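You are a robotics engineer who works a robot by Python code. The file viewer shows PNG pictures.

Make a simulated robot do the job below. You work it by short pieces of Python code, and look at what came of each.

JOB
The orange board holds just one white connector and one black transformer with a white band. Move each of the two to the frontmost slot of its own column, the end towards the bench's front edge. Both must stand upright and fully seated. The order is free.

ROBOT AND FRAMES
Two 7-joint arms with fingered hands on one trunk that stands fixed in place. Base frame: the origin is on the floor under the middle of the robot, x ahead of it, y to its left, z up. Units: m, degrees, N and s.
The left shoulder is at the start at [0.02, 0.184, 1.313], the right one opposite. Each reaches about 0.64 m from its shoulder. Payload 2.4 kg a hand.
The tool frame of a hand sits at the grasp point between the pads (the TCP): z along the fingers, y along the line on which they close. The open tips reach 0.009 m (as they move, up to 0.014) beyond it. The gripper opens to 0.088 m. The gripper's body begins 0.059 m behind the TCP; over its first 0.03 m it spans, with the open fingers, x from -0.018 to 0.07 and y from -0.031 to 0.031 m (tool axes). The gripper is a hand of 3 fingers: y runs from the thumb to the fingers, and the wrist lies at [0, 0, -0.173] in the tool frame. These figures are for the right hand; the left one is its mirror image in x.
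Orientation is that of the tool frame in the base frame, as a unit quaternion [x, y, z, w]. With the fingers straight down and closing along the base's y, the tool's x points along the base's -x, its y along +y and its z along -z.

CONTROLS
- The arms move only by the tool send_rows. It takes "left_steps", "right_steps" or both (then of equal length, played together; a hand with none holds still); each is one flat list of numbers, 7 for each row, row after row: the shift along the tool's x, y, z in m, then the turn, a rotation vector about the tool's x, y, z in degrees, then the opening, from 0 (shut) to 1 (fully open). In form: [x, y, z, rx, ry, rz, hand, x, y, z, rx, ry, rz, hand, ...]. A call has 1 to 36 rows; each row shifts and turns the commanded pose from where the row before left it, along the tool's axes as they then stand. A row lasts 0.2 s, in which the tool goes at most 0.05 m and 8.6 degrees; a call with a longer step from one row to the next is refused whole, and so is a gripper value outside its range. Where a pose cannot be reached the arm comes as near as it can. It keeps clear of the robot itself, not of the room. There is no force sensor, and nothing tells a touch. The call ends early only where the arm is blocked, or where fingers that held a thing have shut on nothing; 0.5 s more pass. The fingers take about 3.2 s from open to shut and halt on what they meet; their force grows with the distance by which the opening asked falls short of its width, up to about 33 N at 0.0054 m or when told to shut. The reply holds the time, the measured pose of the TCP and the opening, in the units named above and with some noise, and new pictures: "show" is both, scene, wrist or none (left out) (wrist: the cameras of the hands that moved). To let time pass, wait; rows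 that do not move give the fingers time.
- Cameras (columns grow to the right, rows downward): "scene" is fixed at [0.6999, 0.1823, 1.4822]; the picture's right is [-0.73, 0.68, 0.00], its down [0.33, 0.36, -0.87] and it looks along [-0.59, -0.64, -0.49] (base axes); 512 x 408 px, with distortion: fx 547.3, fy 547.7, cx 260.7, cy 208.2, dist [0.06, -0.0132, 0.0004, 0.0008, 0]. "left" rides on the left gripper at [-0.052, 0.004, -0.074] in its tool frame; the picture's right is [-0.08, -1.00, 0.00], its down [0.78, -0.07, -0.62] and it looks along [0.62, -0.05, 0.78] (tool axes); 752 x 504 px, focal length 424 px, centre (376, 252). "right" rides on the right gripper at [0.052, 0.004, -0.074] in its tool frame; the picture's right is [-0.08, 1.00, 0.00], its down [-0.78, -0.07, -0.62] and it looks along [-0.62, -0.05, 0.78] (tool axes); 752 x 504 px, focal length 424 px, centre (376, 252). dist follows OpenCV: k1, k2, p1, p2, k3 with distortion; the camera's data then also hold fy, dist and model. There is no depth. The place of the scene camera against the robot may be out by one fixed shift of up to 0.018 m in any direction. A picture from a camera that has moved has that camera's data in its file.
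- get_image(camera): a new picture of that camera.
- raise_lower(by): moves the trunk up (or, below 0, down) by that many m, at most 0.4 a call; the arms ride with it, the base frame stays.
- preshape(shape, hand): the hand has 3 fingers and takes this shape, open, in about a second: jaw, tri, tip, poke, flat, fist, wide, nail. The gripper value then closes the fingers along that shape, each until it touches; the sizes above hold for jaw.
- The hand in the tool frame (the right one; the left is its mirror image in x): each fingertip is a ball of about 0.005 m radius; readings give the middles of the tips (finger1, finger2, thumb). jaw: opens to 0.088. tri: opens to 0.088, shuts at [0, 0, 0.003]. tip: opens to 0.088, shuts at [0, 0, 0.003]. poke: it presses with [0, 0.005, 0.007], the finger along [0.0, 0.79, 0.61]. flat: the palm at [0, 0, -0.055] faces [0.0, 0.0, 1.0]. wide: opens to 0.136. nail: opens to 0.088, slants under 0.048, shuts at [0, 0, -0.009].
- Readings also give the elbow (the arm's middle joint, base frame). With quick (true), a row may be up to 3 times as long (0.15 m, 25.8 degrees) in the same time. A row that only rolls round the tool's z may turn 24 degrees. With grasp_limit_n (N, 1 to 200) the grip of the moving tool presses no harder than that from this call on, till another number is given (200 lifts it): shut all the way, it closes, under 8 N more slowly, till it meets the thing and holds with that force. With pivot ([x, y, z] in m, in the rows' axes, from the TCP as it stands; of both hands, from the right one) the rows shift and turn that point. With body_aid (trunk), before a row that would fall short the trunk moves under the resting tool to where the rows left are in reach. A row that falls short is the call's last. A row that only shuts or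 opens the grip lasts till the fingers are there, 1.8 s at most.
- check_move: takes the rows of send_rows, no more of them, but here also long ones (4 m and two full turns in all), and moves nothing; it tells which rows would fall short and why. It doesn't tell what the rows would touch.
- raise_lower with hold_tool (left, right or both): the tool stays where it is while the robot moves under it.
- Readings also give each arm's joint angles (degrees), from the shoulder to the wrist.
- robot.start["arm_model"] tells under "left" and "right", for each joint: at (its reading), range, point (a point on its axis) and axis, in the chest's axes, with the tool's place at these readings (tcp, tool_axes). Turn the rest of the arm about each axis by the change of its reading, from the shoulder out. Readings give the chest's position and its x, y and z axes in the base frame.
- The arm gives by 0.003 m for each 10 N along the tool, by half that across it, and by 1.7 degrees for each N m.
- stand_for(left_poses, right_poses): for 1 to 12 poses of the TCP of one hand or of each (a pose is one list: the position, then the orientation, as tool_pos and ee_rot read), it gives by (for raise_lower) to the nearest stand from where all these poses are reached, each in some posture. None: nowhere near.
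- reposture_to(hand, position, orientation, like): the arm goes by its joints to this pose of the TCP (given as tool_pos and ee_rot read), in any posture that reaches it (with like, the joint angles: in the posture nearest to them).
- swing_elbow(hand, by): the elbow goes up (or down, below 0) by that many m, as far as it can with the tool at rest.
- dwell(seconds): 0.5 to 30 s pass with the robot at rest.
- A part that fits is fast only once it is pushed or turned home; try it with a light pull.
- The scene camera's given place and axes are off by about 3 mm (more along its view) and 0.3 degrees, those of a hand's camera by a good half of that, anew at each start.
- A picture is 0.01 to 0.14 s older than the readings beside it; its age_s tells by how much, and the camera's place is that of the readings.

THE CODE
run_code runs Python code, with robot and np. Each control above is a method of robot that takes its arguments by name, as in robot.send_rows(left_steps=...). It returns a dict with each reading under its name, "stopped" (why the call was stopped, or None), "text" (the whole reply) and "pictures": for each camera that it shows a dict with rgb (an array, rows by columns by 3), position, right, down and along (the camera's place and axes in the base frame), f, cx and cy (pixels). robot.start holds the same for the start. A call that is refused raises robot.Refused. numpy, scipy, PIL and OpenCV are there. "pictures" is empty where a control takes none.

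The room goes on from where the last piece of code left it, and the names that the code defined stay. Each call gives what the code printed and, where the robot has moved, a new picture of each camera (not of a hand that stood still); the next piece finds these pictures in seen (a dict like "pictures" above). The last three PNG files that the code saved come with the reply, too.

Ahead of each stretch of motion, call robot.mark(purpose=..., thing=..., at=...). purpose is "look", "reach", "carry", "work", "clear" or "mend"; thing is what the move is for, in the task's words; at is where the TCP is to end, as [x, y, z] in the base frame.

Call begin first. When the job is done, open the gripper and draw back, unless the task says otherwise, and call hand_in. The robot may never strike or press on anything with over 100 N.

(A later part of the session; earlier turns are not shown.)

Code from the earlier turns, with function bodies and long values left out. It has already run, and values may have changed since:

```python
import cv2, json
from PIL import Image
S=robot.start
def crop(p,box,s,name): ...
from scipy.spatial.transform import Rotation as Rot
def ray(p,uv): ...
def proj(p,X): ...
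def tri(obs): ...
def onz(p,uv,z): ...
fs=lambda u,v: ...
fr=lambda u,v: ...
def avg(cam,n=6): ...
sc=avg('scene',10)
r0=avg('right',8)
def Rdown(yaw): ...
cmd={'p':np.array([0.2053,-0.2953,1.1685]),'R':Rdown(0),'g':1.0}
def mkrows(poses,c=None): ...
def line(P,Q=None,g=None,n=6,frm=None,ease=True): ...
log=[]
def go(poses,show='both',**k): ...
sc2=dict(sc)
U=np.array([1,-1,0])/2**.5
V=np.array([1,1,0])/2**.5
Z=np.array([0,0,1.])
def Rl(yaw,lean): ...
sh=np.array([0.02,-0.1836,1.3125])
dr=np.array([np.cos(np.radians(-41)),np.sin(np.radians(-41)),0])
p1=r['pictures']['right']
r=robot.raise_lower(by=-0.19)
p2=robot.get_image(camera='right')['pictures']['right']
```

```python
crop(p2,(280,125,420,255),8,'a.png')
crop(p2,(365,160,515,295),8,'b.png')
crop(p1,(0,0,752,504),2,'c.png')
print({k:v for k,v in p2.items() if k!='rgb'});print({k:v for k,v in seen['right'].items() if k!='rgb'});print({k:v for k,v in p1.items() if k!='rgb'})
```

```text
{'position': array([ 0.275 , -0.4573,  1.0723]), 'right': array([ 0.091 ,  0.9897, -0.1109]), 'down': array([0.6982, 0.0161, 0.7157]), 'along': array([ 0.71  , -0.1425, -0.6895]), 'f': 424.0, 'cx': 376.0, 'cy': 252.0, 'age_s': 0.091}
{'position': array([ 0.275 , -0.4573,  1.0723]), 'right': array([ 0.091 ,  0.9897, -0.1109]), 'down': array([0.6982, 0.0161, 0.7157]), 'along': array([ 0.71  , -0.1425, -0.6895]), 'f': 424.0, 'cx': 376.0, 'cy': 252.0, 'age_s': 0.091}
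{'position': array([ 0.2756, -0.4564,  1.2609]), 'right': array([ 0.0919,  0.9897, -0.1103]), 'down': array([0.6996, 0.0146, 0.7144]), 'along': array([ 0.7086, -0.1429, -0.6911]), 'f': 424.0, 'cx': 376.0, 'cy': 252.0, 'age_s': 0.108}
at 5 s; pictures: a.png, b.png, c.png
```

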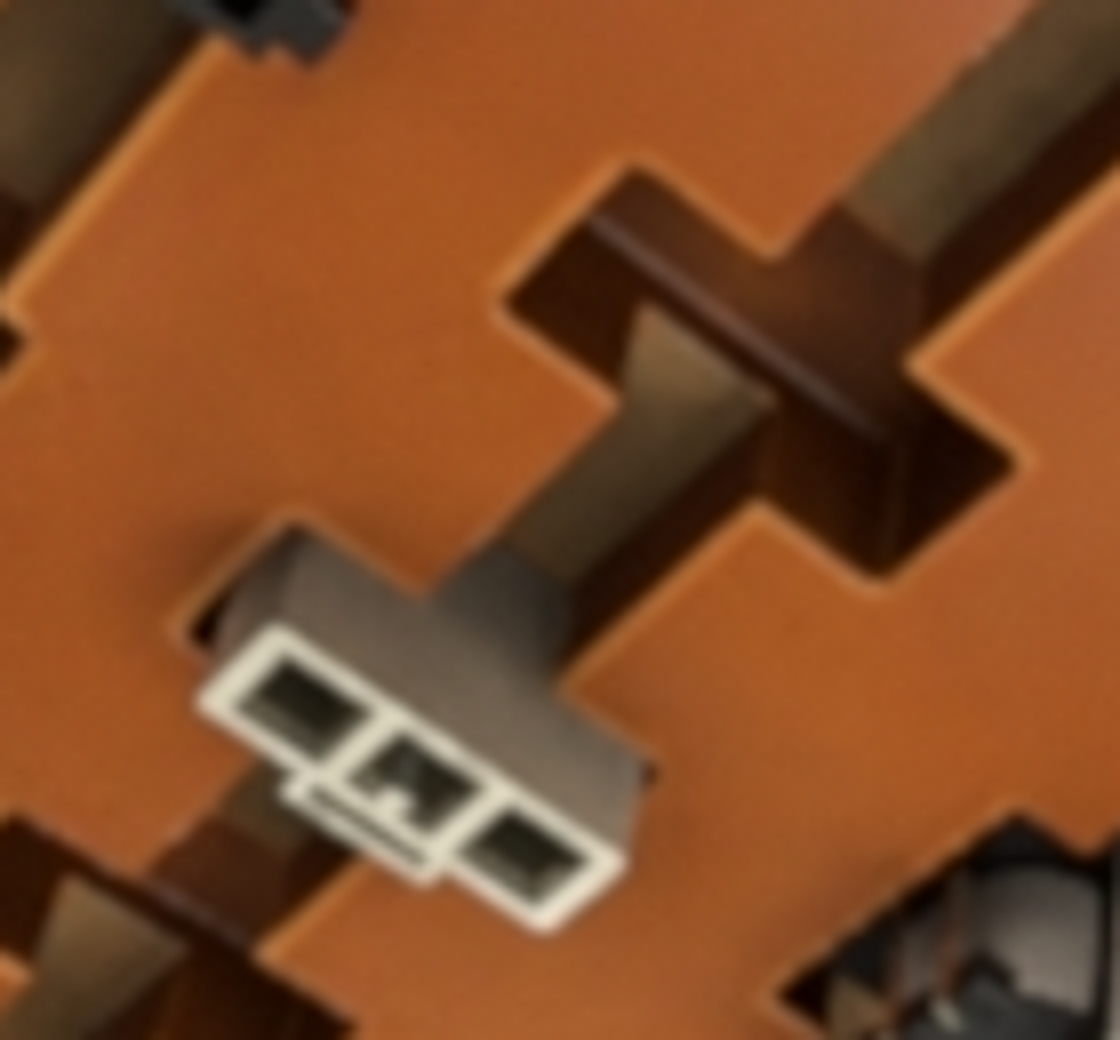

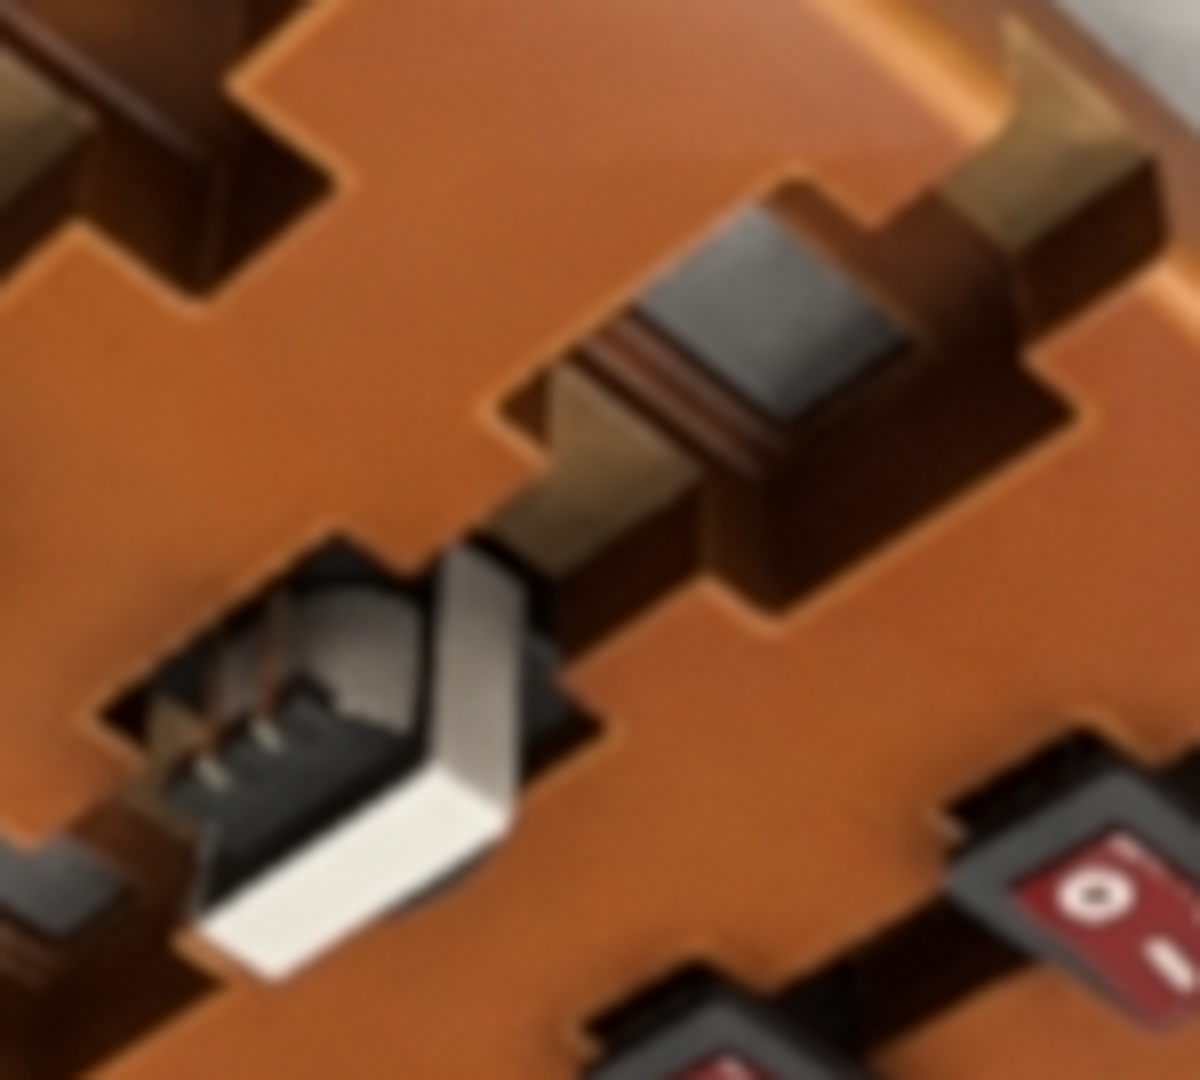

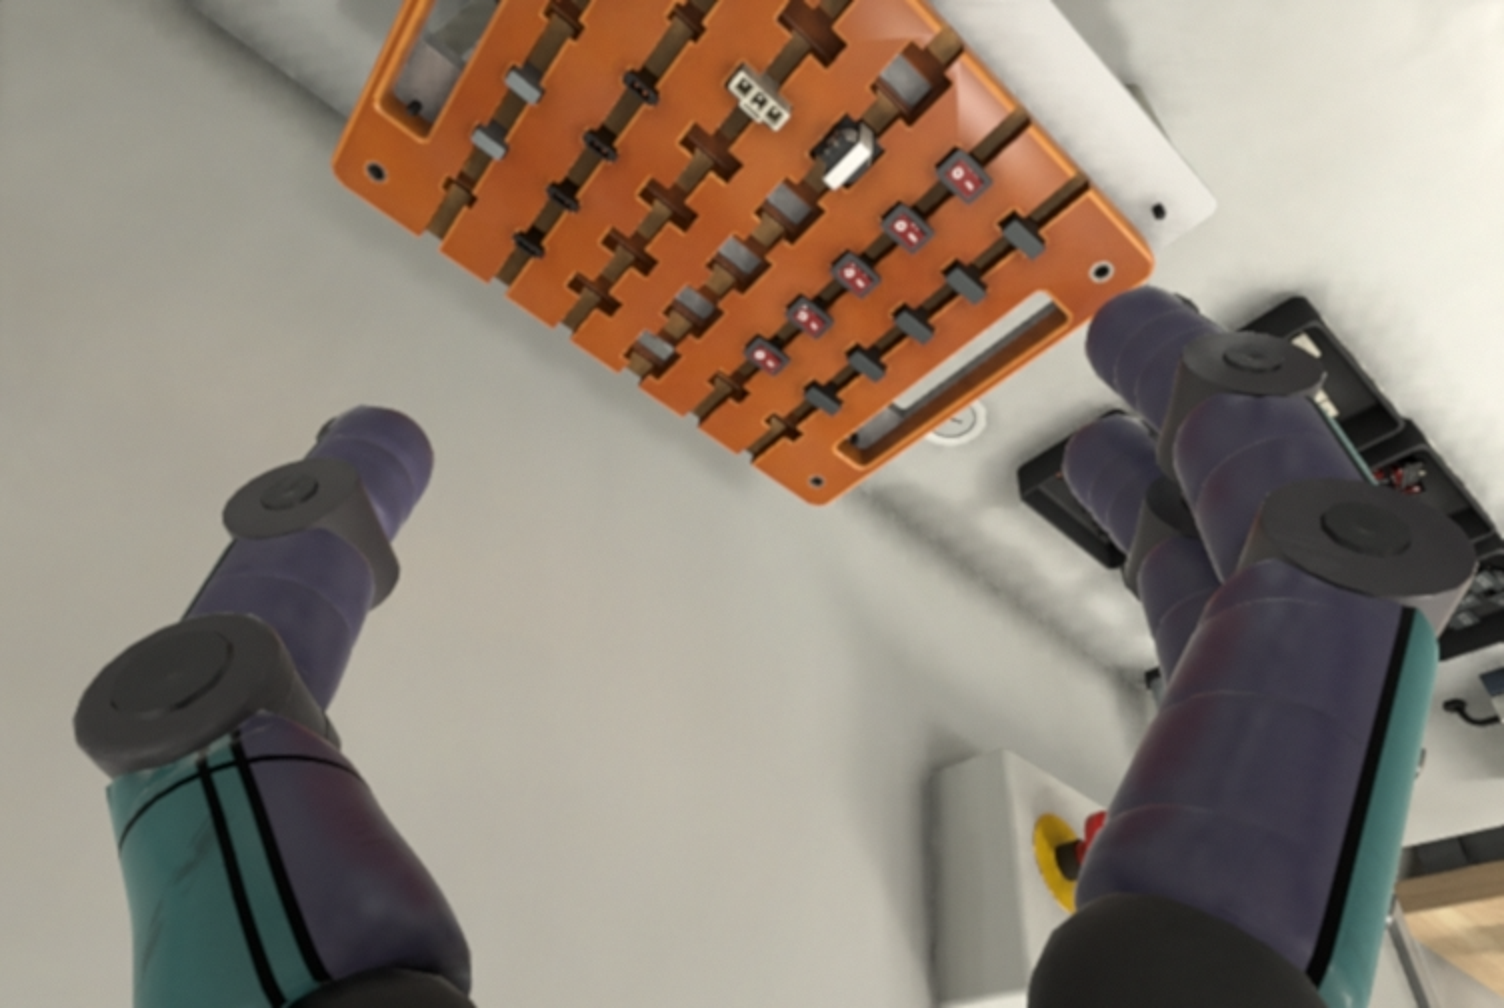

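```python
f1=lambda u,v:(u/2-.5,v/2-.5); fa=lambda u,v:(280+u/8-.5,125+v/8-.5); fb=lambda u,v:(365+u/8-.5,160+v/8-.5)
uvz=lambda X:np.round(np.array([X@U,X@V,X[2]])*1e3,1)
W=lambda u,v,z:(u*U+v*V+z*Z)/1e3
for n,obs in [('A',[(r0,fr(72,572)),(p1,f1(376,172)),(p2,(37.5,244))]),('D',[(r0,fr(740,857)),(p1,f1(817,481)),(p2,(393,411.5))]),('C',[(r0,fr(989,633)),(p1,f1(1101,271))]),
  ('sw1',[(r0,fr(786,560)),(p1,f1(963,177)),(p2,(508,273))]),('traf',[(r0,fr(638,562)),(p1,f1(843,169)),(p2,fb(356,872))]),('con',[(r0,fr(538,512)),(p1,f1(774,117)),(p2,fa(525,857))])]:
    X,e=tri(obs);print(n,uvz(X),e)
zb=0.935
print('conn slot1',[uvz(onz(p2,fa(*a),zb)) for a in[(635,160),(1020,463),(880,582),(497,302)]])
print('groove',[uvz(onz(p2,fa(*a),zb)) for a in[(772,260),(908,362),(760,500),(620,402)]])
print('conn slot2',[uvz(onz(p2,fa(*a),zb)) for a in[(297,520),(660,770),(182,635)]])
print('traf slot1',[uvz(onz(p2,fb(*a),zb)) for a in[(797,175),(1085,413),(775,620),(490,412)]])
print('traf slot2',[uvz(onz(p2,fb(*a),zb)) for a in[(338,530),(610,730),(90,715)]])
for z in(0.942,0.945,0.948):
    print(z,'conn top',[uvz(onz(p2,fa(*a),z)) for a in[(277,622),(628,860),(545,937),(195,703),(280,797),(425,887)]])
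    print(z,'traf top',[uvz(onz(p2,fb(*a),z)) for a in[(437,765),(512,820),(274,982),(197,932)]])
def rect(p,z,u0,u1,v0,v1,s):
    vv,uu=np.meshgrid(np.arange(v0,v1,1/s),np.arange(u0,u1,1/s))
    X=(uu[...,None]*U+vv[...,None]*V+z*Z)/1e3
    m=proj(p,X.reshape(-1,3)).reshape(*uu.shape,2).astype(np.float32)
    return cv2.remap(p['rgb'],m[...,0],m[...,1],cv2.INTER_CUBIC)
Image.fromarray(np.hstack([rect(p,935,575,695,-100,-20,6) for p in(r0,p1,p2)])).save('a.png')
```

```text
A [ 761.9 -177.1  936. ] [0.0004, 0.0006, 0.0002]
D [761.7  71.4 935.9] [0.0006, 0.0009, 0.0004]
C [589.7  71.  936.9] [0.0005, 0.0005]
sw1 [600.4  -1.5 940.7] [0.0004, 0.0004, 0.0006]
traf [626.7 -38.3 945.8] [0.0005, 0.0005, 0.0008]
con [631.2 -70.5 942.7] [0.0011, 0.0012, 0.0002]
conn slot1 [array([598. , -90.5, 935. ]), array([598.2, -65.9, 935. ]), array([608.8, -65.9, 935. ]), array([608.9, -90.6, 935. ])]
groove [array([597.7, -82.4, 935. ]), array([597.6, -73.8, 935. ]), array([609.1, -73.7, 935. ]), array([609.4, -82.6, 935. ])]
conn slot2 [array([627.1, -90.2, 935. ]), array([627.2, -65.9, 935. ]), array([638.2, -90.3, 935. ])]
traf slot1 [array([582.3, -50.3, 935. ]), array([582.1, -28.9, 935. ]), array([603.1, -28.8, 935. ]), array([603.5, -50.2, 935. ])]
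traf slot2 [array([615.3, -50.2, 935. ]), array([615.5, -28.8, 935. ]), array([636.3, -50.4, 935. ])]
0.942 conn top [array([627.8, -89.2, 942. ]), array([627.9, -66.3, 942. ]), array([635.8, -66. , 942. ]), array([635.4, -89.3, 942. ]), array([637.8, -82.4, 942. ]), array([637.5, -72.9, 942. ])]
0.942 traf top [array([619.3, -38.5, 942. ]), array([619.5, -32.5, 942. ]), array([639.8, -32.2, 942. ]), array([639.7, -38.3, 942. ])]
0.945 conn top [array([625.2, -90.2, 945. ]), array([625.4, -67.8, 945. ]), array([633.1, -67.4, 945. ]), array([632.7, -90.2, 945. ]), array([635. , -83.5, 945. ]), array([634.8, -74.2, 945. ])]
0.945 traf top [array([617. , -40.6, 945. ]), array([617.1, -34.7, 945. ]), array([637. , -34.4, 945. ]), array([636.9, -40.4, 945. ])]
0.948 conn top [array([622.7, -91.1, 948. ]), array([622.8, -69.2, 948. ]), array([630.4, -68.9, 948. ]), array([630. , -91.1, 948. ]), array([632.2, -84.5, 948. ]), array([632. , -75.5, 948. ])]
0.948 traf top [array([614.6, -42.6, 948. ]), array([614.8, -36.9, 948. ]), array([634.2, -36.6, 948. ]), array([634.1, -42.5, 948. ])]
at 5 s; pictures: a.png
```

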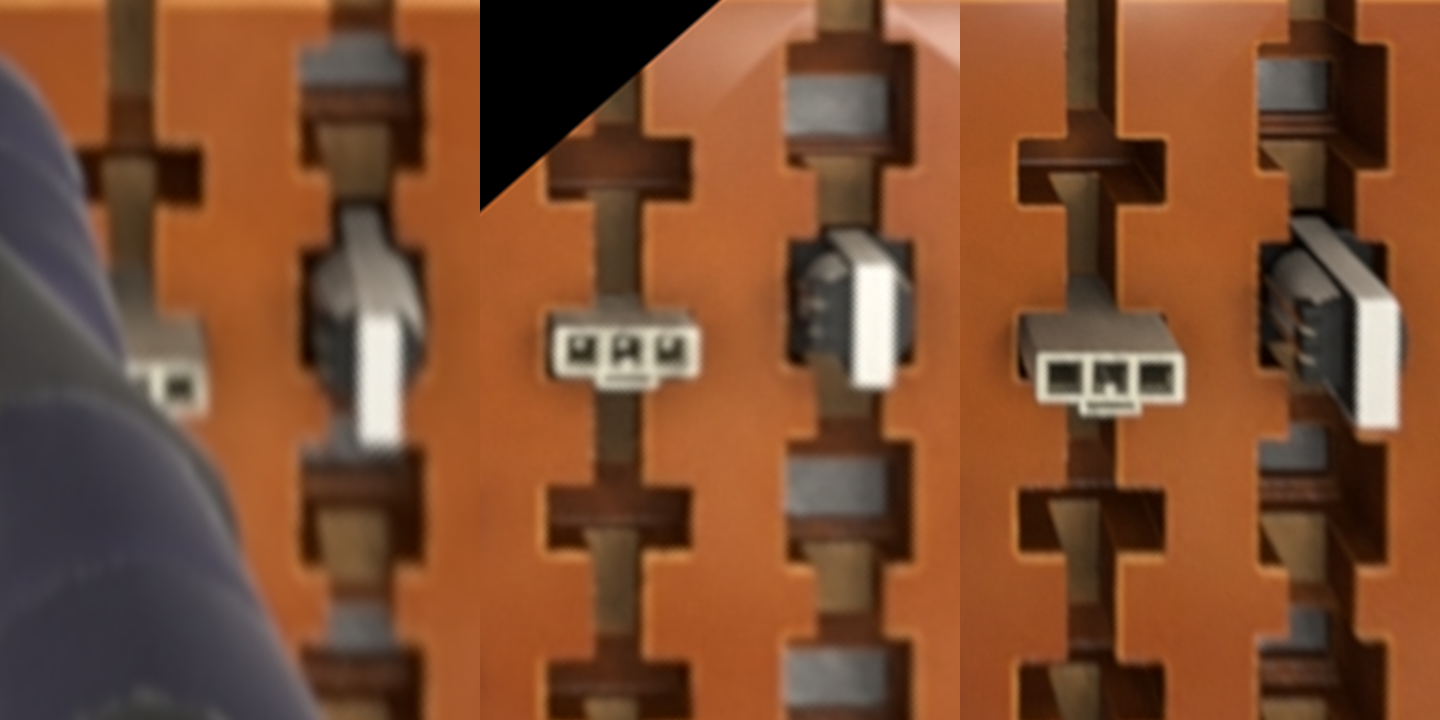

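```python
robot.mark(purpose='reach',thing='black transformer with a white band',at=list(W(624.5,-40.5,946.5)))
RT=Rl(-45,11.5)
path=line(W(620,-40.5,975),RT,0.40,n=9)
print(robot.check_move(right_steps=mkrows(path+[(W(625,-40.5,946),RT,.4)]))['text'])
r=go(path);p3=r['pictures']['right'];print(uvz(np.array(r['right_tool_pos'])))
crop(p3,(230,40,530,300),4,'a.png')
```

```text
every row is in reach
right fingertips at the last pose, as now bent (base frame): [[0.438, -0.438, 0.942], [0.449, -0.449, 0.945], [0.386, -0.5, 0.944]]
1 stopped None t 7.2 pos [ 0.4115 -0.4678  0.9759] err mm [ 1.7316 -0.756   0.9   ] rot err [ 0.08   -0.2135 -0.015 ] w 0.0352 [[0.008, 0.0227, 0.0026], [-0.0085, 0.0229, 0.003], [-0.0001, -0.0226, 0.002]] [117.7, 34.6, -8.7, 41.4, -10.4, -60.1, -76.4] [0.2041, -0.3224, 1.1911] [-0.0003, 0.0005, 1.1238]
[621.8 -39.8 975.9]
at 7 s; pictures: scene, right, a.png
```

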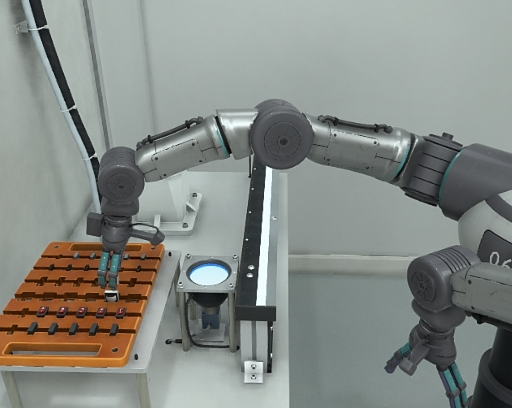

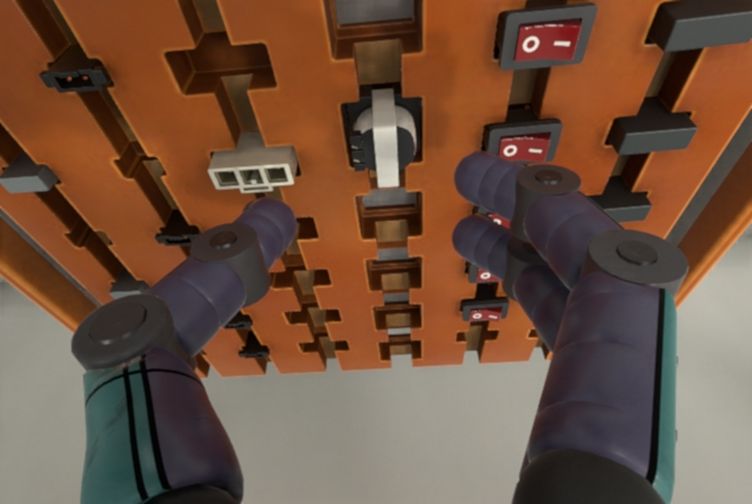

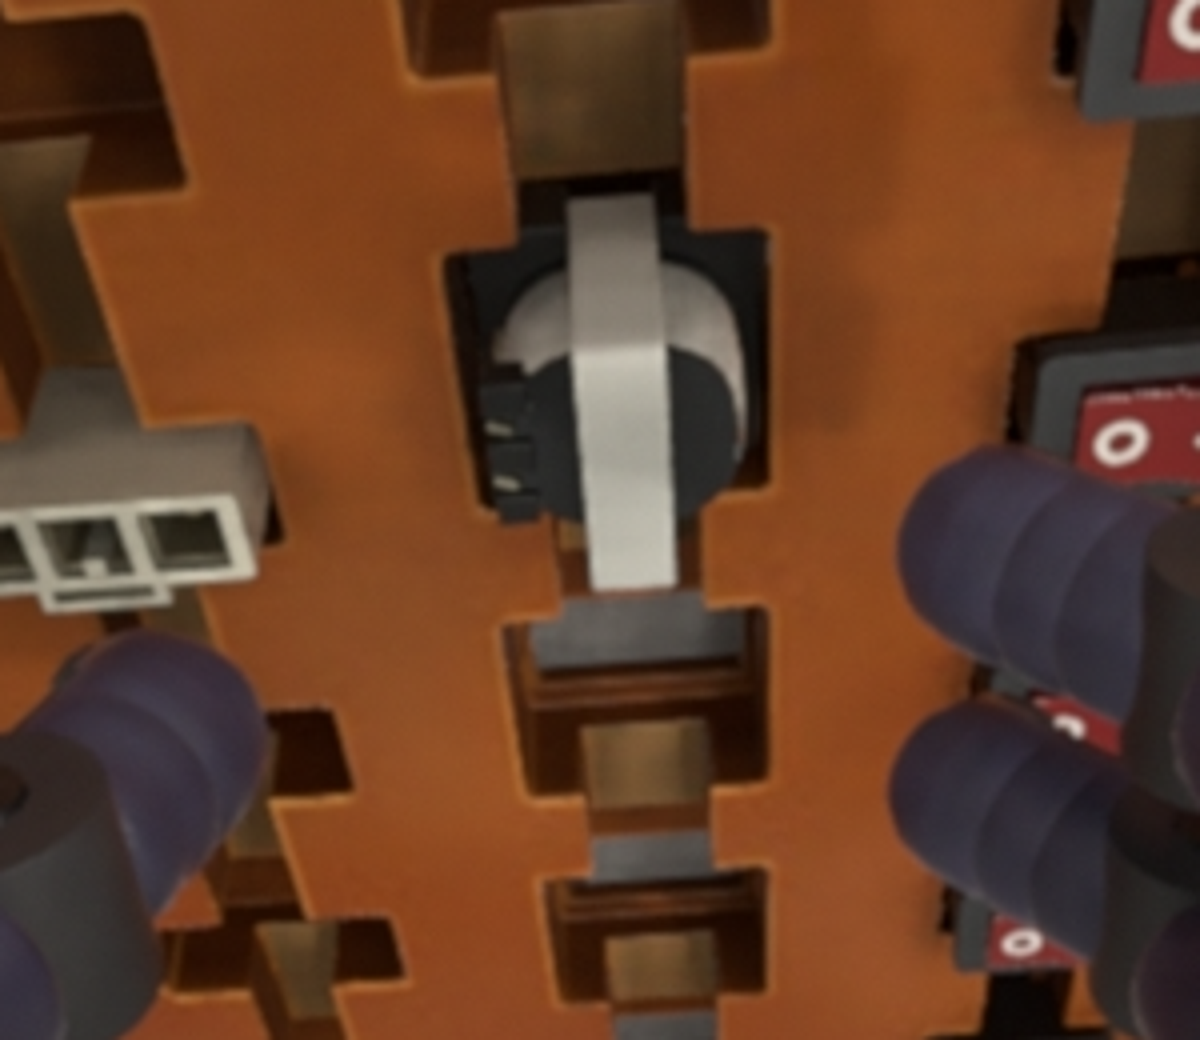

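```python
from PIL import ImageDraw
def toolcam(r):
    p=r['pictures']['right'];R=Rot.from_quat(r['right_ee_rot']);t=np.array(r['right_tool_pos'])
    q=dict(p);q['position']=R.inv().apply(p['position']-t)
    for k in('right','down','along'):q[k]=R.inv().apply(p[k])
    return q
for r in(S,log[0],log[1]):
    q=toolcam(r);print(q['position'],q['right'],q['down'],q['along'])
def sph(p,X,rad,n=60):
    d=X-p['position'];D=np.linalg.norm(d);d/=D;a=np.cross(d,p['right']);a/=np.linalg.norm(a);b=np.cross(d,a);t=np.linspace(0,2*np.pi,n)
    return X+rad*(np.outer(np.cos(t),a)+np.outer(np.sin(t),b))
def over(p,box,s,curves,name,gain=1.0,gam=1.0):
    a=(255*np.clip(p['rgb']/255*gain,0,1)**gam).astype(np.uint8)
    im=Image.fromarray(a).crop(box);im=im.resize((im.width*s,im.height*s),Image.BICUBIC);d=ImageDraw.Draw(im)
    for c in curves:
        m=(proj(p,c)+.5-np.array(box[:2]))*s
        d.line([tuple(x) for x in m],fill=(0,255,0),width=1)
    if name: im.save(name)
    return im
q=toolcam(log[1])
over(q,(190,130,590,290),4,[sph(q,np.array(t),0.0055) for t in[[0.0082,0.0227,0.003],[-0.0082,0.0227,0.003],[0,-0.0235,0.003]]],'a.png',gam=.7)
over(p3,(325,70,440,205),9,[],'b.png',gam=.55)
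over(p2,(365,215,445,290),14,[],'c.png',gam=.55)
fc=lambda u,v:(230+u/4-.5,40+v/4-.5)
for n,a,b in[('s2 fl',fb(338,530),fc(440,252)),('s2 fr',fb(610,730),fc(772,226)),('s2 bl',fb(90,715),fc(480,512)),('s1 br',fb(775,620),fc(775,48)),('s1 bl',fb(490,412),fc(412,82)),('top fl',fb(437,765),fc(573,349)),('top fr',fb(512,820),fc(667,344)),('top br',fb(274,982),fc(677,586)),('top bl',fb(197,932),fc(592,591)),('con fr',fa(628,860),fc(233,494)),('con br',fa(545,937),fc(256,579)),('cs1 br',fa(880,582),fc(190,190)),('cs1 fr',fa(1020,463),fc(150,8))]:
    X,e=tri([(p2,a),(p3,b)]);print(n,uvz(X),e,uvz(onz(p3,b,.936)))
```

```text
[ 0.0517  0.0036 -0.0731] [-0.085   0.9964  0.0018] [-0.7825 -0.0657 -0.6192] [-0.6168 -0.0541  0.7852]
[ 0.0535  0.0053 -0.0737] [-0.0872  0.9963  0.0015] [-0.7801 -0.0674 -0.6221] [-0.6196 -0.0554  0.7831]
[ 0.0518  0.005  -0.0734] [-0.0828  0.9966 -0.0006] [-0.7818 -0.0654 -0.6201] [-0.618  -0.0509  0.7845]
s2 fl [618.  -47.9 931. ] [0.0001, 0.0001] [615.  -47.2 936. ]
s2 fr [619.  -25.  929.8] [0.0002, 0.0002] [615.1 -25.6 936. ]
s2 bl [640.2 -48.  930.8] [0.0002, 0.0002] [636.3 -47.4 936. ]
s1 br [606.6 -24.8 929.5] [0.0001, 0.0001] [603.7 -25.4 936. ]
s1 bl [606.1 -47.9 930.9] [0.0, 0.0] [603.7 -47.3 936. ]
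top fl [618.7 -38.9 942.7] [0.0001, 0.0001] [623.  -39.2 936. ]
top fr [619.  -32.9 942.5] [0.0, 0.0] [623.3 -32.8 936. ]
top br [638.7 -33.1 943.3] [0.0, 0.0] [645.1 -33.  936. ]
top bl [638.4 -39.3 943.4] [0.0, 0.0] [644.9 -39.6 936. ]
con fr [631.1 -64.6 938.4] [0.0001, 0.0001] [632.9 -65.3 936. ]
con br [638.5 -64.6 939.1] [0.0, 0.0] [641.1 -65.5 936. ]
cs1 br [612.  -63.8 930.4] [0.0002, 0.0002] [609.2 -62.3 936. ]
cs1 fr [600.9 -63.4 929.7] [0.0003, 0.0003] [598.  -61.7 936. ]
at 7 s; pictures: a.png, b.png, c.png
```

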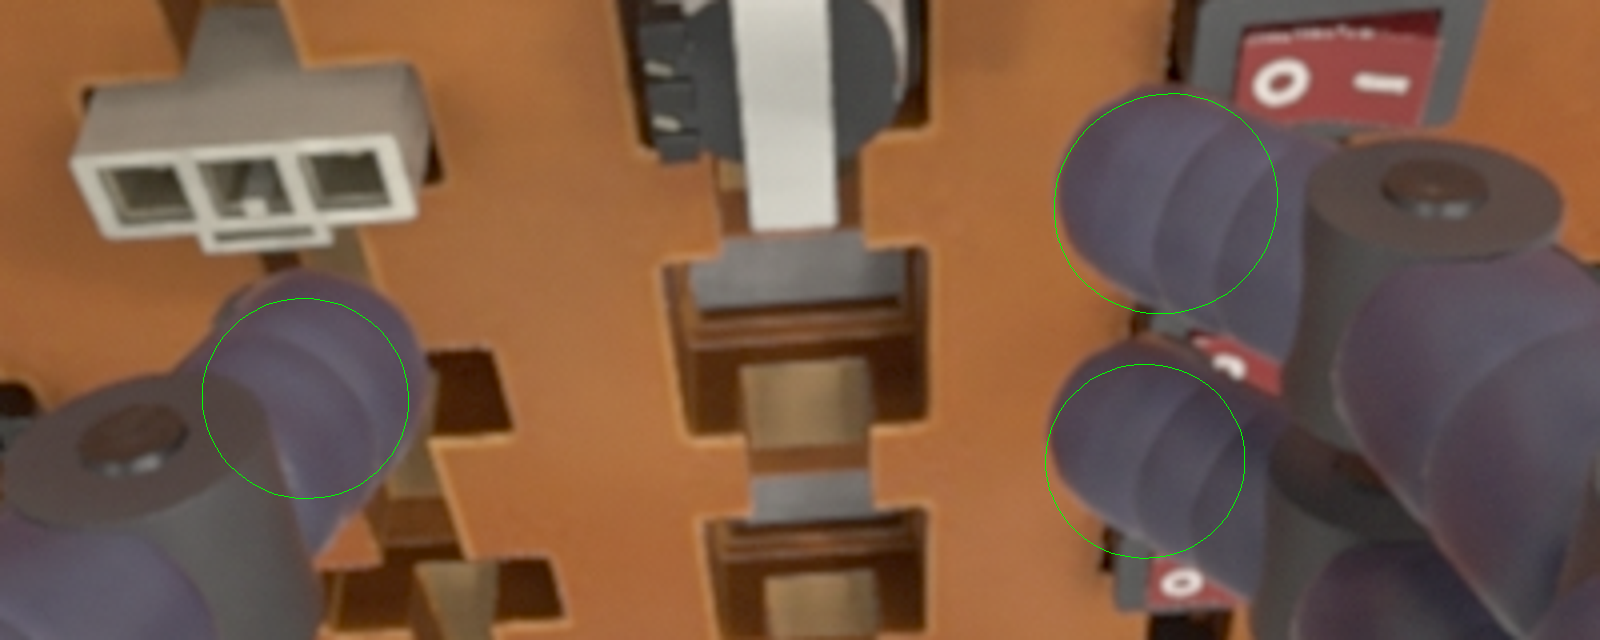

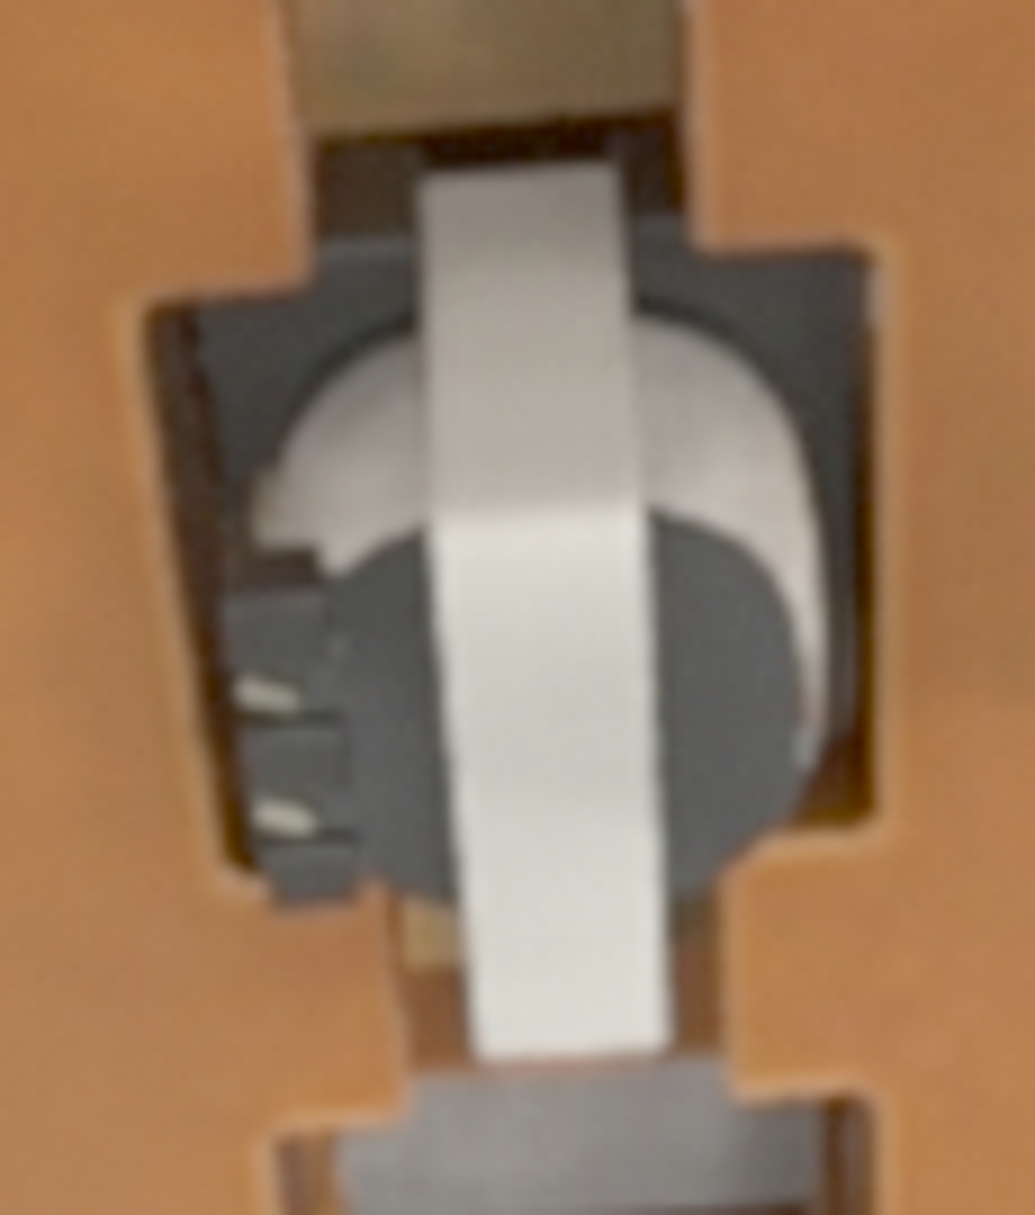

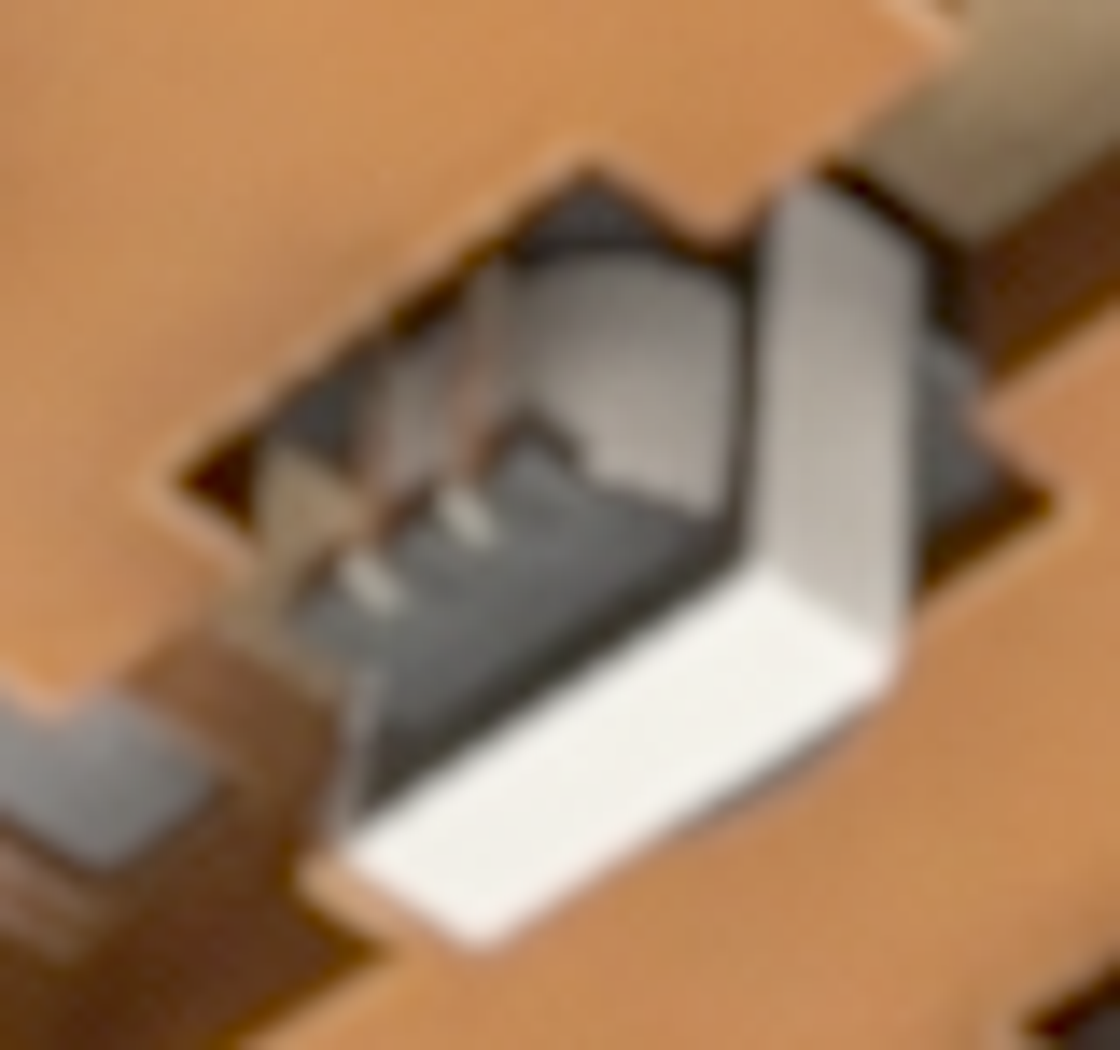

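```python
from scipy.optimize import least_squares
from scipy.ndimage import map_coordinates, gaussian_filter1d
B=np.stack([U,V,Z],1)  # board axes (u,v,z) -> base
def cam_of(p): # pose in board-aligned mm, board top = 0
    return np.r_[p['position']@B*1e3-[0,0,936],Rot.from_matrix(B.T@np.stack([p['right'],p['down'],p['along']],1)).as_rotvec()]
def pj(c,X):
    Y=Rot.from_rotvec(c[3:]).inv().apply(np.atleast_2d(X)-c[:3]);return Y[:,:2]/Y[:,2:]*424+[376,252]
def bk(c,uv,h=0,ax=2):
    d=Rot.from_rotvec(c[3:]).apply([(uv[0]-376)/424,(uv[1]-252)/424,1]);return c[:3]+d*(h-c[ax])/d[ax]
# per column: v, u0, pitch, hu, hv, groove half
M0=np.array([-40.1,592.2,33,10.4,10.6,5.7, -78.6,602.8,29,5.3,12.1,4.3])
def edges(M):
    P=[];N=[]
    for v,u0,pt,hu,hv,g in M.reshape(2,6):
        for k in range(6):
            u=u0+k*pt
            for s in(-1,1):
                for t in np.linspace(-.7,.7,5):P.append([u+t*hu,v+s*hv,0]);N.append([0,s,0])
                for e in(-1,1):
                    for t in(.35,.5,.65):P.append([u+e*hu,v+s*(g+(hv-g)*t),0]);N.append([e,0,0])
                if k<5:
                    for t in(.25,.5,.75):P.append([u+hu+(pt-2*hu)*t,v+s*g,0]);N.append([0,s,0])
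    return np.array(P),np.array(N,float)
def detect(p,c,M,rng):
    P,N=edges(M);a=pj(c,P);T=np.cross(N,[0,0,1]);t=pj(c,P+T*.1)-a;t/=np.linalg.norm(t,axis=1)[:,None]
    n=np.stack([t[:,1],-t[:,0]],1);n*=np.sign(((pj(c,P+N*.1)-a)*n).sum(1))[:,None]
    im=p['rgb'].astype(float);s=np.arange(-rng-3,rng+3.01,.1);out=[]
    for i in range(len(P)):
        if not(6<a[i,0]<746 and 6<a[i,1]<498):continue
        xy=a[i]+s[:,None]*n[i];pr=np.array([map_coordinates(im[...,k],[xy[:,1],xy[:,0]],order=1,mode='nearest') for k in range(3)])
        g=gaussian_filter1d(pr[0]-0.3*pr[2],6,order=1);j=30+np.argmax(g[30:-30])
        if j in(30,len(s)-31):continue
        o,inn=pr[:,j+22],pr[:,j-22]
        if o[0]>100 and o[0]>1.35*o[1] and o[0]>2*o[2] and o[0]-inn[0]>35 and inn[2]<inn[0]+8:out.append((i,*xy[j],*n[i]))
    return np.array(out)
def eres(c,P,o): return ((pj(c,P[o[:,0].astype(int)])-o[:,1:3])*o[:,3:5]).sum(1)
def dpose(c,c0): return np.r_[c[:3]-c0[:3],(Rot.from_rotvec(c[3:])*Rot.from_rotvec(c0[3:]).inv()).as_rotvec(degrees=True)]
def fitcam(p,M,c=None,rngs=(8,4,2),c0=None,sr=.5):
    c0=cam_of(p) if c0 is None else c0;c=c0.copy() if c is None else c;P,_=edges(M)
    for rng in rngs:
        o=detect(p,c,M,rng)
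        c=least_squares(lambda c:np.r_[eres(c,P,o)/.4,dpose(c,c0)/[5,5,5,sr,sr,sr]],c,loss='cauchy',f_scale=max(1,rng/2),x_scale=[1,1,1,.01,.01,.01]).x
    return c,o
views=[r0,p1,p2,p3];cs=[];M=M0.copy()
for p,off,rg in zip(views,[0,0,0,-3.5],[(3,2),(3,2),(4,2),(6,3,2)]):
    c,o=fitcam(p,M,cam_of(p)+[0,off,0,0,0,0],rg);cs.append(c)
holes={0:[(0,fr(72,572)),(1,f1(376,172)),(2,(37.5,244))],1:[(0,fr(740,857)),(1,f1(817,481)),(2,(393,411.5))],2:[(0,fr(989,633)),(1,f1(1101,271))]}
H=np.array([761.9,-177.1,761.7,71.4,589.7,71])
for it in range(2):
    os_=[detect(p,c,M,2) for p,c in zip(views,cs)]
    def res(x):
        M=x[:12];P,_=edges(M);C=x[18:].reshape(-1,6);out=[]
        for c,o,p in zip(C,os_,views):out+=[eres(c,P,o)/.5,dpose(c,cam_of(p))/[2,2,2,.4,.4,.4]]
        out.append((dpose(C[1],cam_of(p1))-dpose(C[2],cam_of(p2)))/[.8,.8,.8,.15,.15,.15])
        for k,l in holes.items():
            for i,uv in l:out.append((pj(C[i],np.r_[x[12+2*k:14+2*k],0])[0]-uv)/.7)
        return np.concatenate(out)
    x=least_squares(res,np.r_[M,H,np.ravel(cs)],loss='soft_l1',x_scale='jac').x;M=x[:12];H=x[12:18];cs=list(x[18:].reshape(-1,6))
print(M.reshape(2,6),H)
for c,o,p in zip(cs,os_,views):print(len(o),np.median(abs(eres(c,edges(M)[0],o))),dpose(c,cam_of(p)))
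def trib(obs):
    A=np.zeros((3,3));b=np.zeros(3)
    for c,uv in obs:
        d=Rot.from_rotvec(c[3:]).apply([(uv[0]-376)/424,(uv[1]-252)/424,1]);d/=np.linalg.norm(d);m=np.eye(3)-np.outer(d,d);A+=m;b+=m@c[:3]
    return np.linalg.solve(A,b)
fd=lambda u,v:(325+u/9-.5,70+v/9-.5);fe=lambda u,v:(365+u/14-.5,215+v/14-.5)
for n,a,b in[('top fl',fb(437,765),fc(573,349)),('top fr',fb(512,820),fc(667,344)),('top br',fb(274,982),fc(677,586)),('top bl',fb(197,932),fc(592,591)),('con fr',fa(628,860),fc(233,494)),('con br',fa(545,937),fc(256,579)),('pin1',fe(465,513),fd(268,693)),('pin2',fe(371,583),fd(286,818)),('blk f',fe(520,437),fd(226,598)),('blk b',fe(287,622),fd(268,910)),('band bl',fe(790,165),fd(419,177)),('band br',fe(925,255),fd(616,164))]:
    print(n,trib([(cs[2],a),(cs[3],b)]).round(1))
```

```text
[[-38.7548 593.3012  32.998   10.4604  10.7208   5.5491]
 [-77.1086 603.9524  29.0554   5.2849  12.2176   4.0711]] [ 763.7344 -176.5552  763.2638   72.6156  590.9651   72.2301]
119 0.3042665162652769 [-0.5893  0.1029  0.1252  0.138  -0.104   0.0367]
292 0.20407684885066868 [ 0.3873  0.2141  0.1136 -0.0658 -0.121   0.021 ]
296 0.19476075984511063 [ 0.4784  1.3512  0.2097 -0.0022 -0.135  -0.0626]
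265 0.21173412191559435 [-0.283  -2.0608  0.3059 -0.2144 -0.2809  0.1364]
top fl [615.9 -41.   11.9]
top fr [616.1 -35.3  11.8]
top br [635.  -35.4  12.4]
top bl [634.9 -41.3  12.5]
con fr [628.1 -65.5   7.4]
con br [635.3 -65.5   8.1]
pin1 [623.8 -46.6   8.2]
pin2 [628.3 -46.5   8.2]
blk f [620.5 -47.4   7.8]
blk b [631.3 -47.4   8.6]
band bl [615.7 -41.2  -5.8]
band br [615.7 -35.3  -5.9]
at 7 s; pictures: none, as the robot has not moved
```

```python
Rm=Rot.from_matrix([np.stack([toolcam(r)[k] for k in('right','down','along')],1) for r in(S,log[0],log[1])]).mean()
tm=np.array([51.5,4.4,-74.0])
def tool_b(c):
    R=Rot.from_rotvec(c[3:])*Rm.inv();return c[:3]-R.apply(tm),R
t,R=tool_b(cs[3]);print(t)
d=np.array([625.3,-39.5,11.2])-t
path=line(cmd['p']+W(*d),n=5)
path=[(P,Q,g) for (P,Q,_),g in zip(path,[.34,.28,.26,.26,.26])]
r=go(path);p4=r['pictures']['right']
def locate(p,off=(0,-1.5,0)):
    c,o=fitcam(p,M,cam_of(p)+np.r_[off,0,0,0],(10,5,3,2),sr=.3)
    t,R=tool_b(c);print('n',len(o),'med',np.median(abs(eres(c,edges(M)[0],o))).round(2),'dpose',dpose(c,cam_of(p)).round(2),'TCP',t.round(2),'cmd',uvz(cmd['p']))
    return c
c4=locate(p4)
def ovb(p,c,box,s,curves,name,gam=.7):
    a=(255*(p['rgb']/255)**gam).astype(np.uint8)
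    im=Image.fromarray(a).crop(box);im=im.resize((im.width*s,im.height*s),Image.BICUBIC);d=ImageDraw.Draw(im)
    for cu in curves:
        m=(pj(c,np.array(cu))+.5-np.array(box[:2]))*s
        d.line([tuple(x) for x in m],fill=(0,255,0),width=1)
    if name: im.save(name)
    return im
def rc(u,v,hu,hv,h):return np.array([[u-hu,v-hv,h],[u-hu,v+hv,h],[u+hu,v+hv,h],[u+hu,v-hv,h],[u-hu,v-hv,h]])
slots=[rc(u0+k*pt,v,hu,hv,0) for v,u0,pt,hu,hv,g in M.reshape(2,6) for k in range(6)]
ovb(p4,c4,(220,20,540,320),4,slots+[rc(625.5,-38.25,9.55,2.9,12.15)],'a.png')
```

```text
[621.6224 -41.1043  39.8617]
2 stopped None t 8.5 pos [ 0.4146 -0.4682  0.9468] err mm [1.0967 0.31   0.4617] rot err [ 0.0015 -0.0451  0.2242] w 0.0218 [[0.0081, 0.0156, 0.0026], [-0.0081, 0.0164, 0.0029], [-0.0007, -0.017, 0.003]] [111.6, 35.2, -6.4, 38.4, -9.2, -58.0, -76.9] [0.2135, -0.3265, 1.1722] [-0.0003, 0.0005, 1.1238]
n 258 med 0.24 dpose [-0.06 -1.64  1.14 -0.07 -0.22  0.13] TCP [624.87 -39.69  12.27] cmd [623.7 -38.9 946.3]
at 9 s; pictures: scene, right, a.png
```

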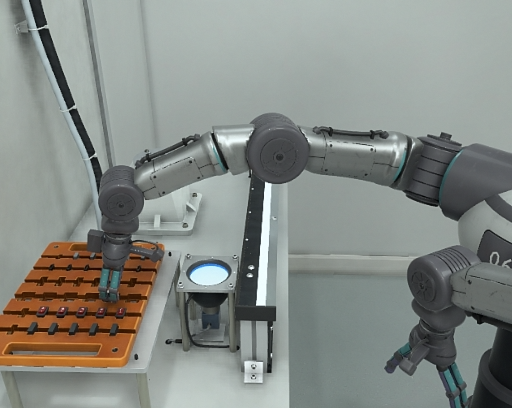

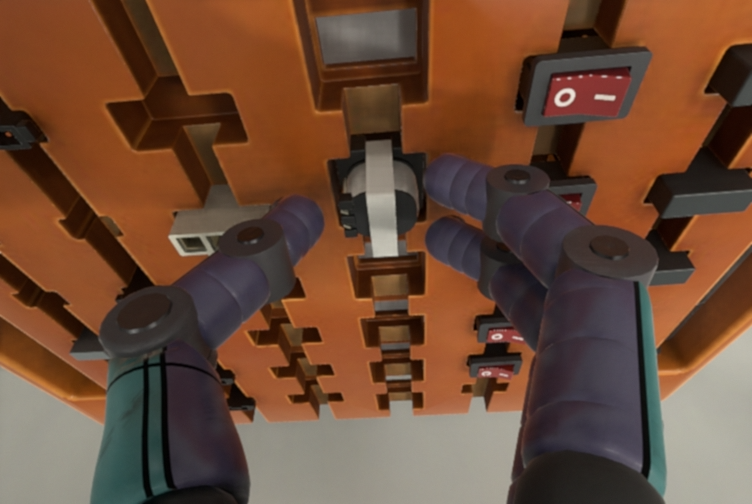

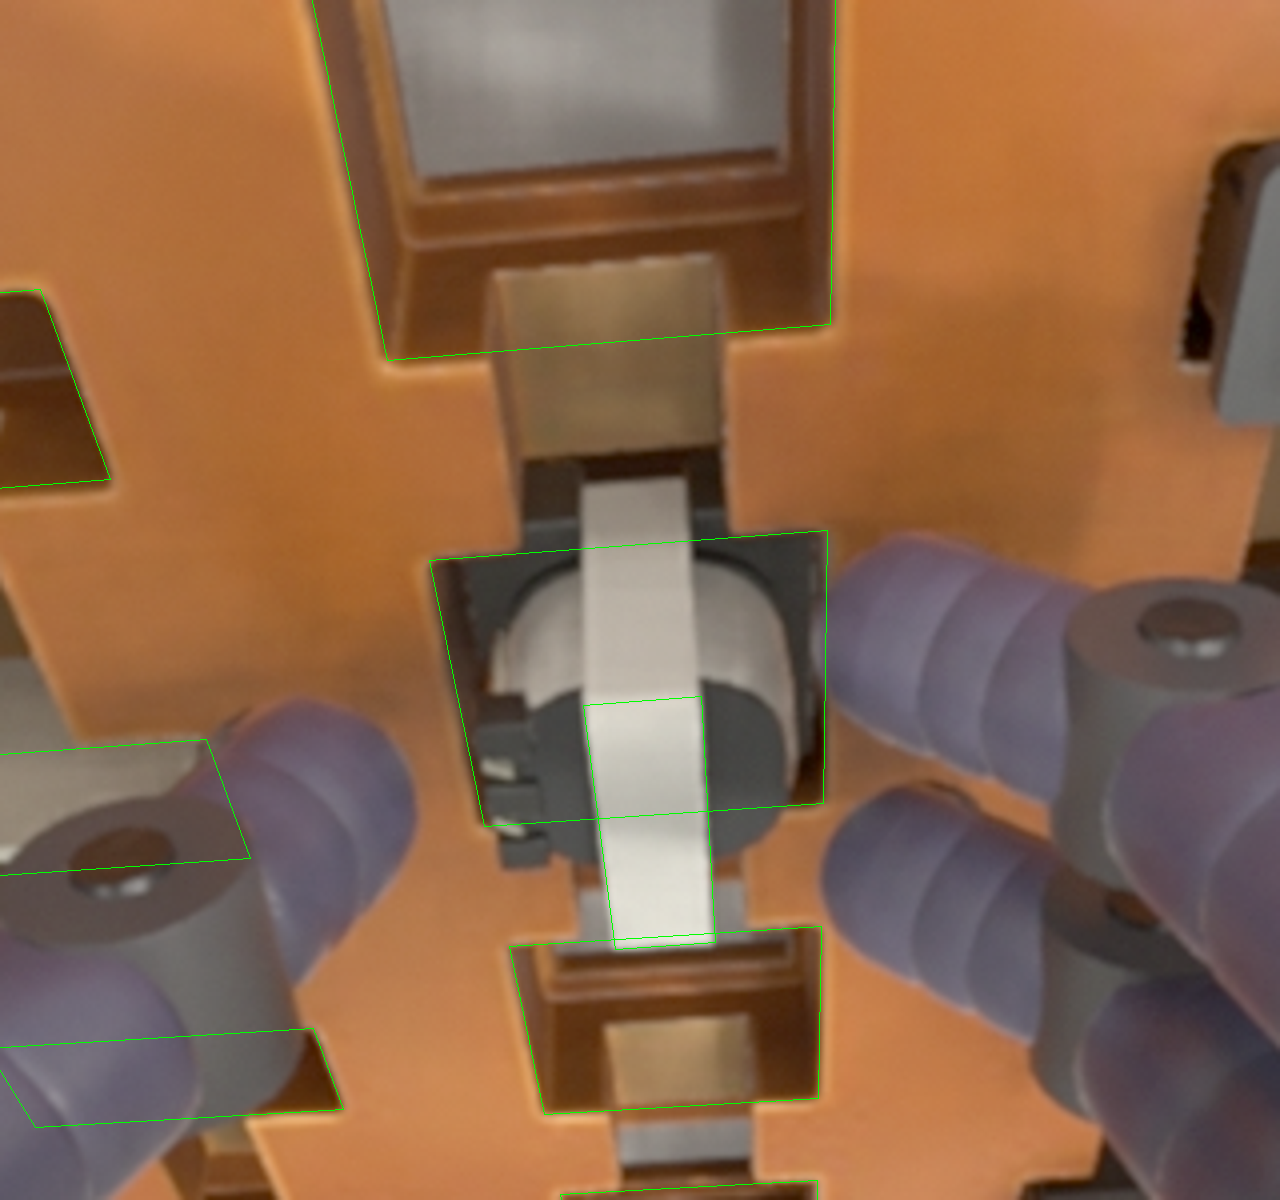

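```python
g4=lambda u,v:(220+u/4-.5,20+v/4-.5)
print('ledge',bk(c4,g4(405,245),603.76,0),bk(c4,g4(800,208),603.76,0),'groove',bk(c4,g4(600,263),603.76,0))
P=cmd['p']+W(0.4,0.0,-1.2)
r=go([(P,RT,.26),(P,RT,0),(P,RT,0)],grasp_limit_n=8);p5=r['pictures']['right'];c5=locate(p5)
ovb(p5,c5,(280,100,500,300),6,slots+[rc(625.5,-38.25,9.55,2.9,12.15)],'a.png')
```

```text
ledge [603.76   -49.3417 -10.9826] [603.76   -28.5477 -11.3583] groove [603.76   -39.0623  -7.485 ]
3 stopped None t 10.1 pos [ 0.4159 -0.4691  0.9465] err mm [ 2.1139 -0.3071  1.3617] rot err [ 0.0632 -0.1941  0.2392] w 0.0104 [[0.0084, 0.0112, 0.0018], [-0.0073, 0.0116, 0.0033], [0.0, -0.0103, 0.0033]] [110.9, 35.2, -6.1, 37.4, -9.0, -58.4, -77.1] [0.2073, -0.3235, 1.1667] [-0.0005, 0.0005, 1.1238]
n 232 med 0.2 dpose [ 0.97 -1.19  0.46  0.03 -0.09  0.03] TCP [626.01 -39.36  10.63] cmd [624.1 -38.9 945.1]
at 10 s; pictures: scene, right, a.png
```

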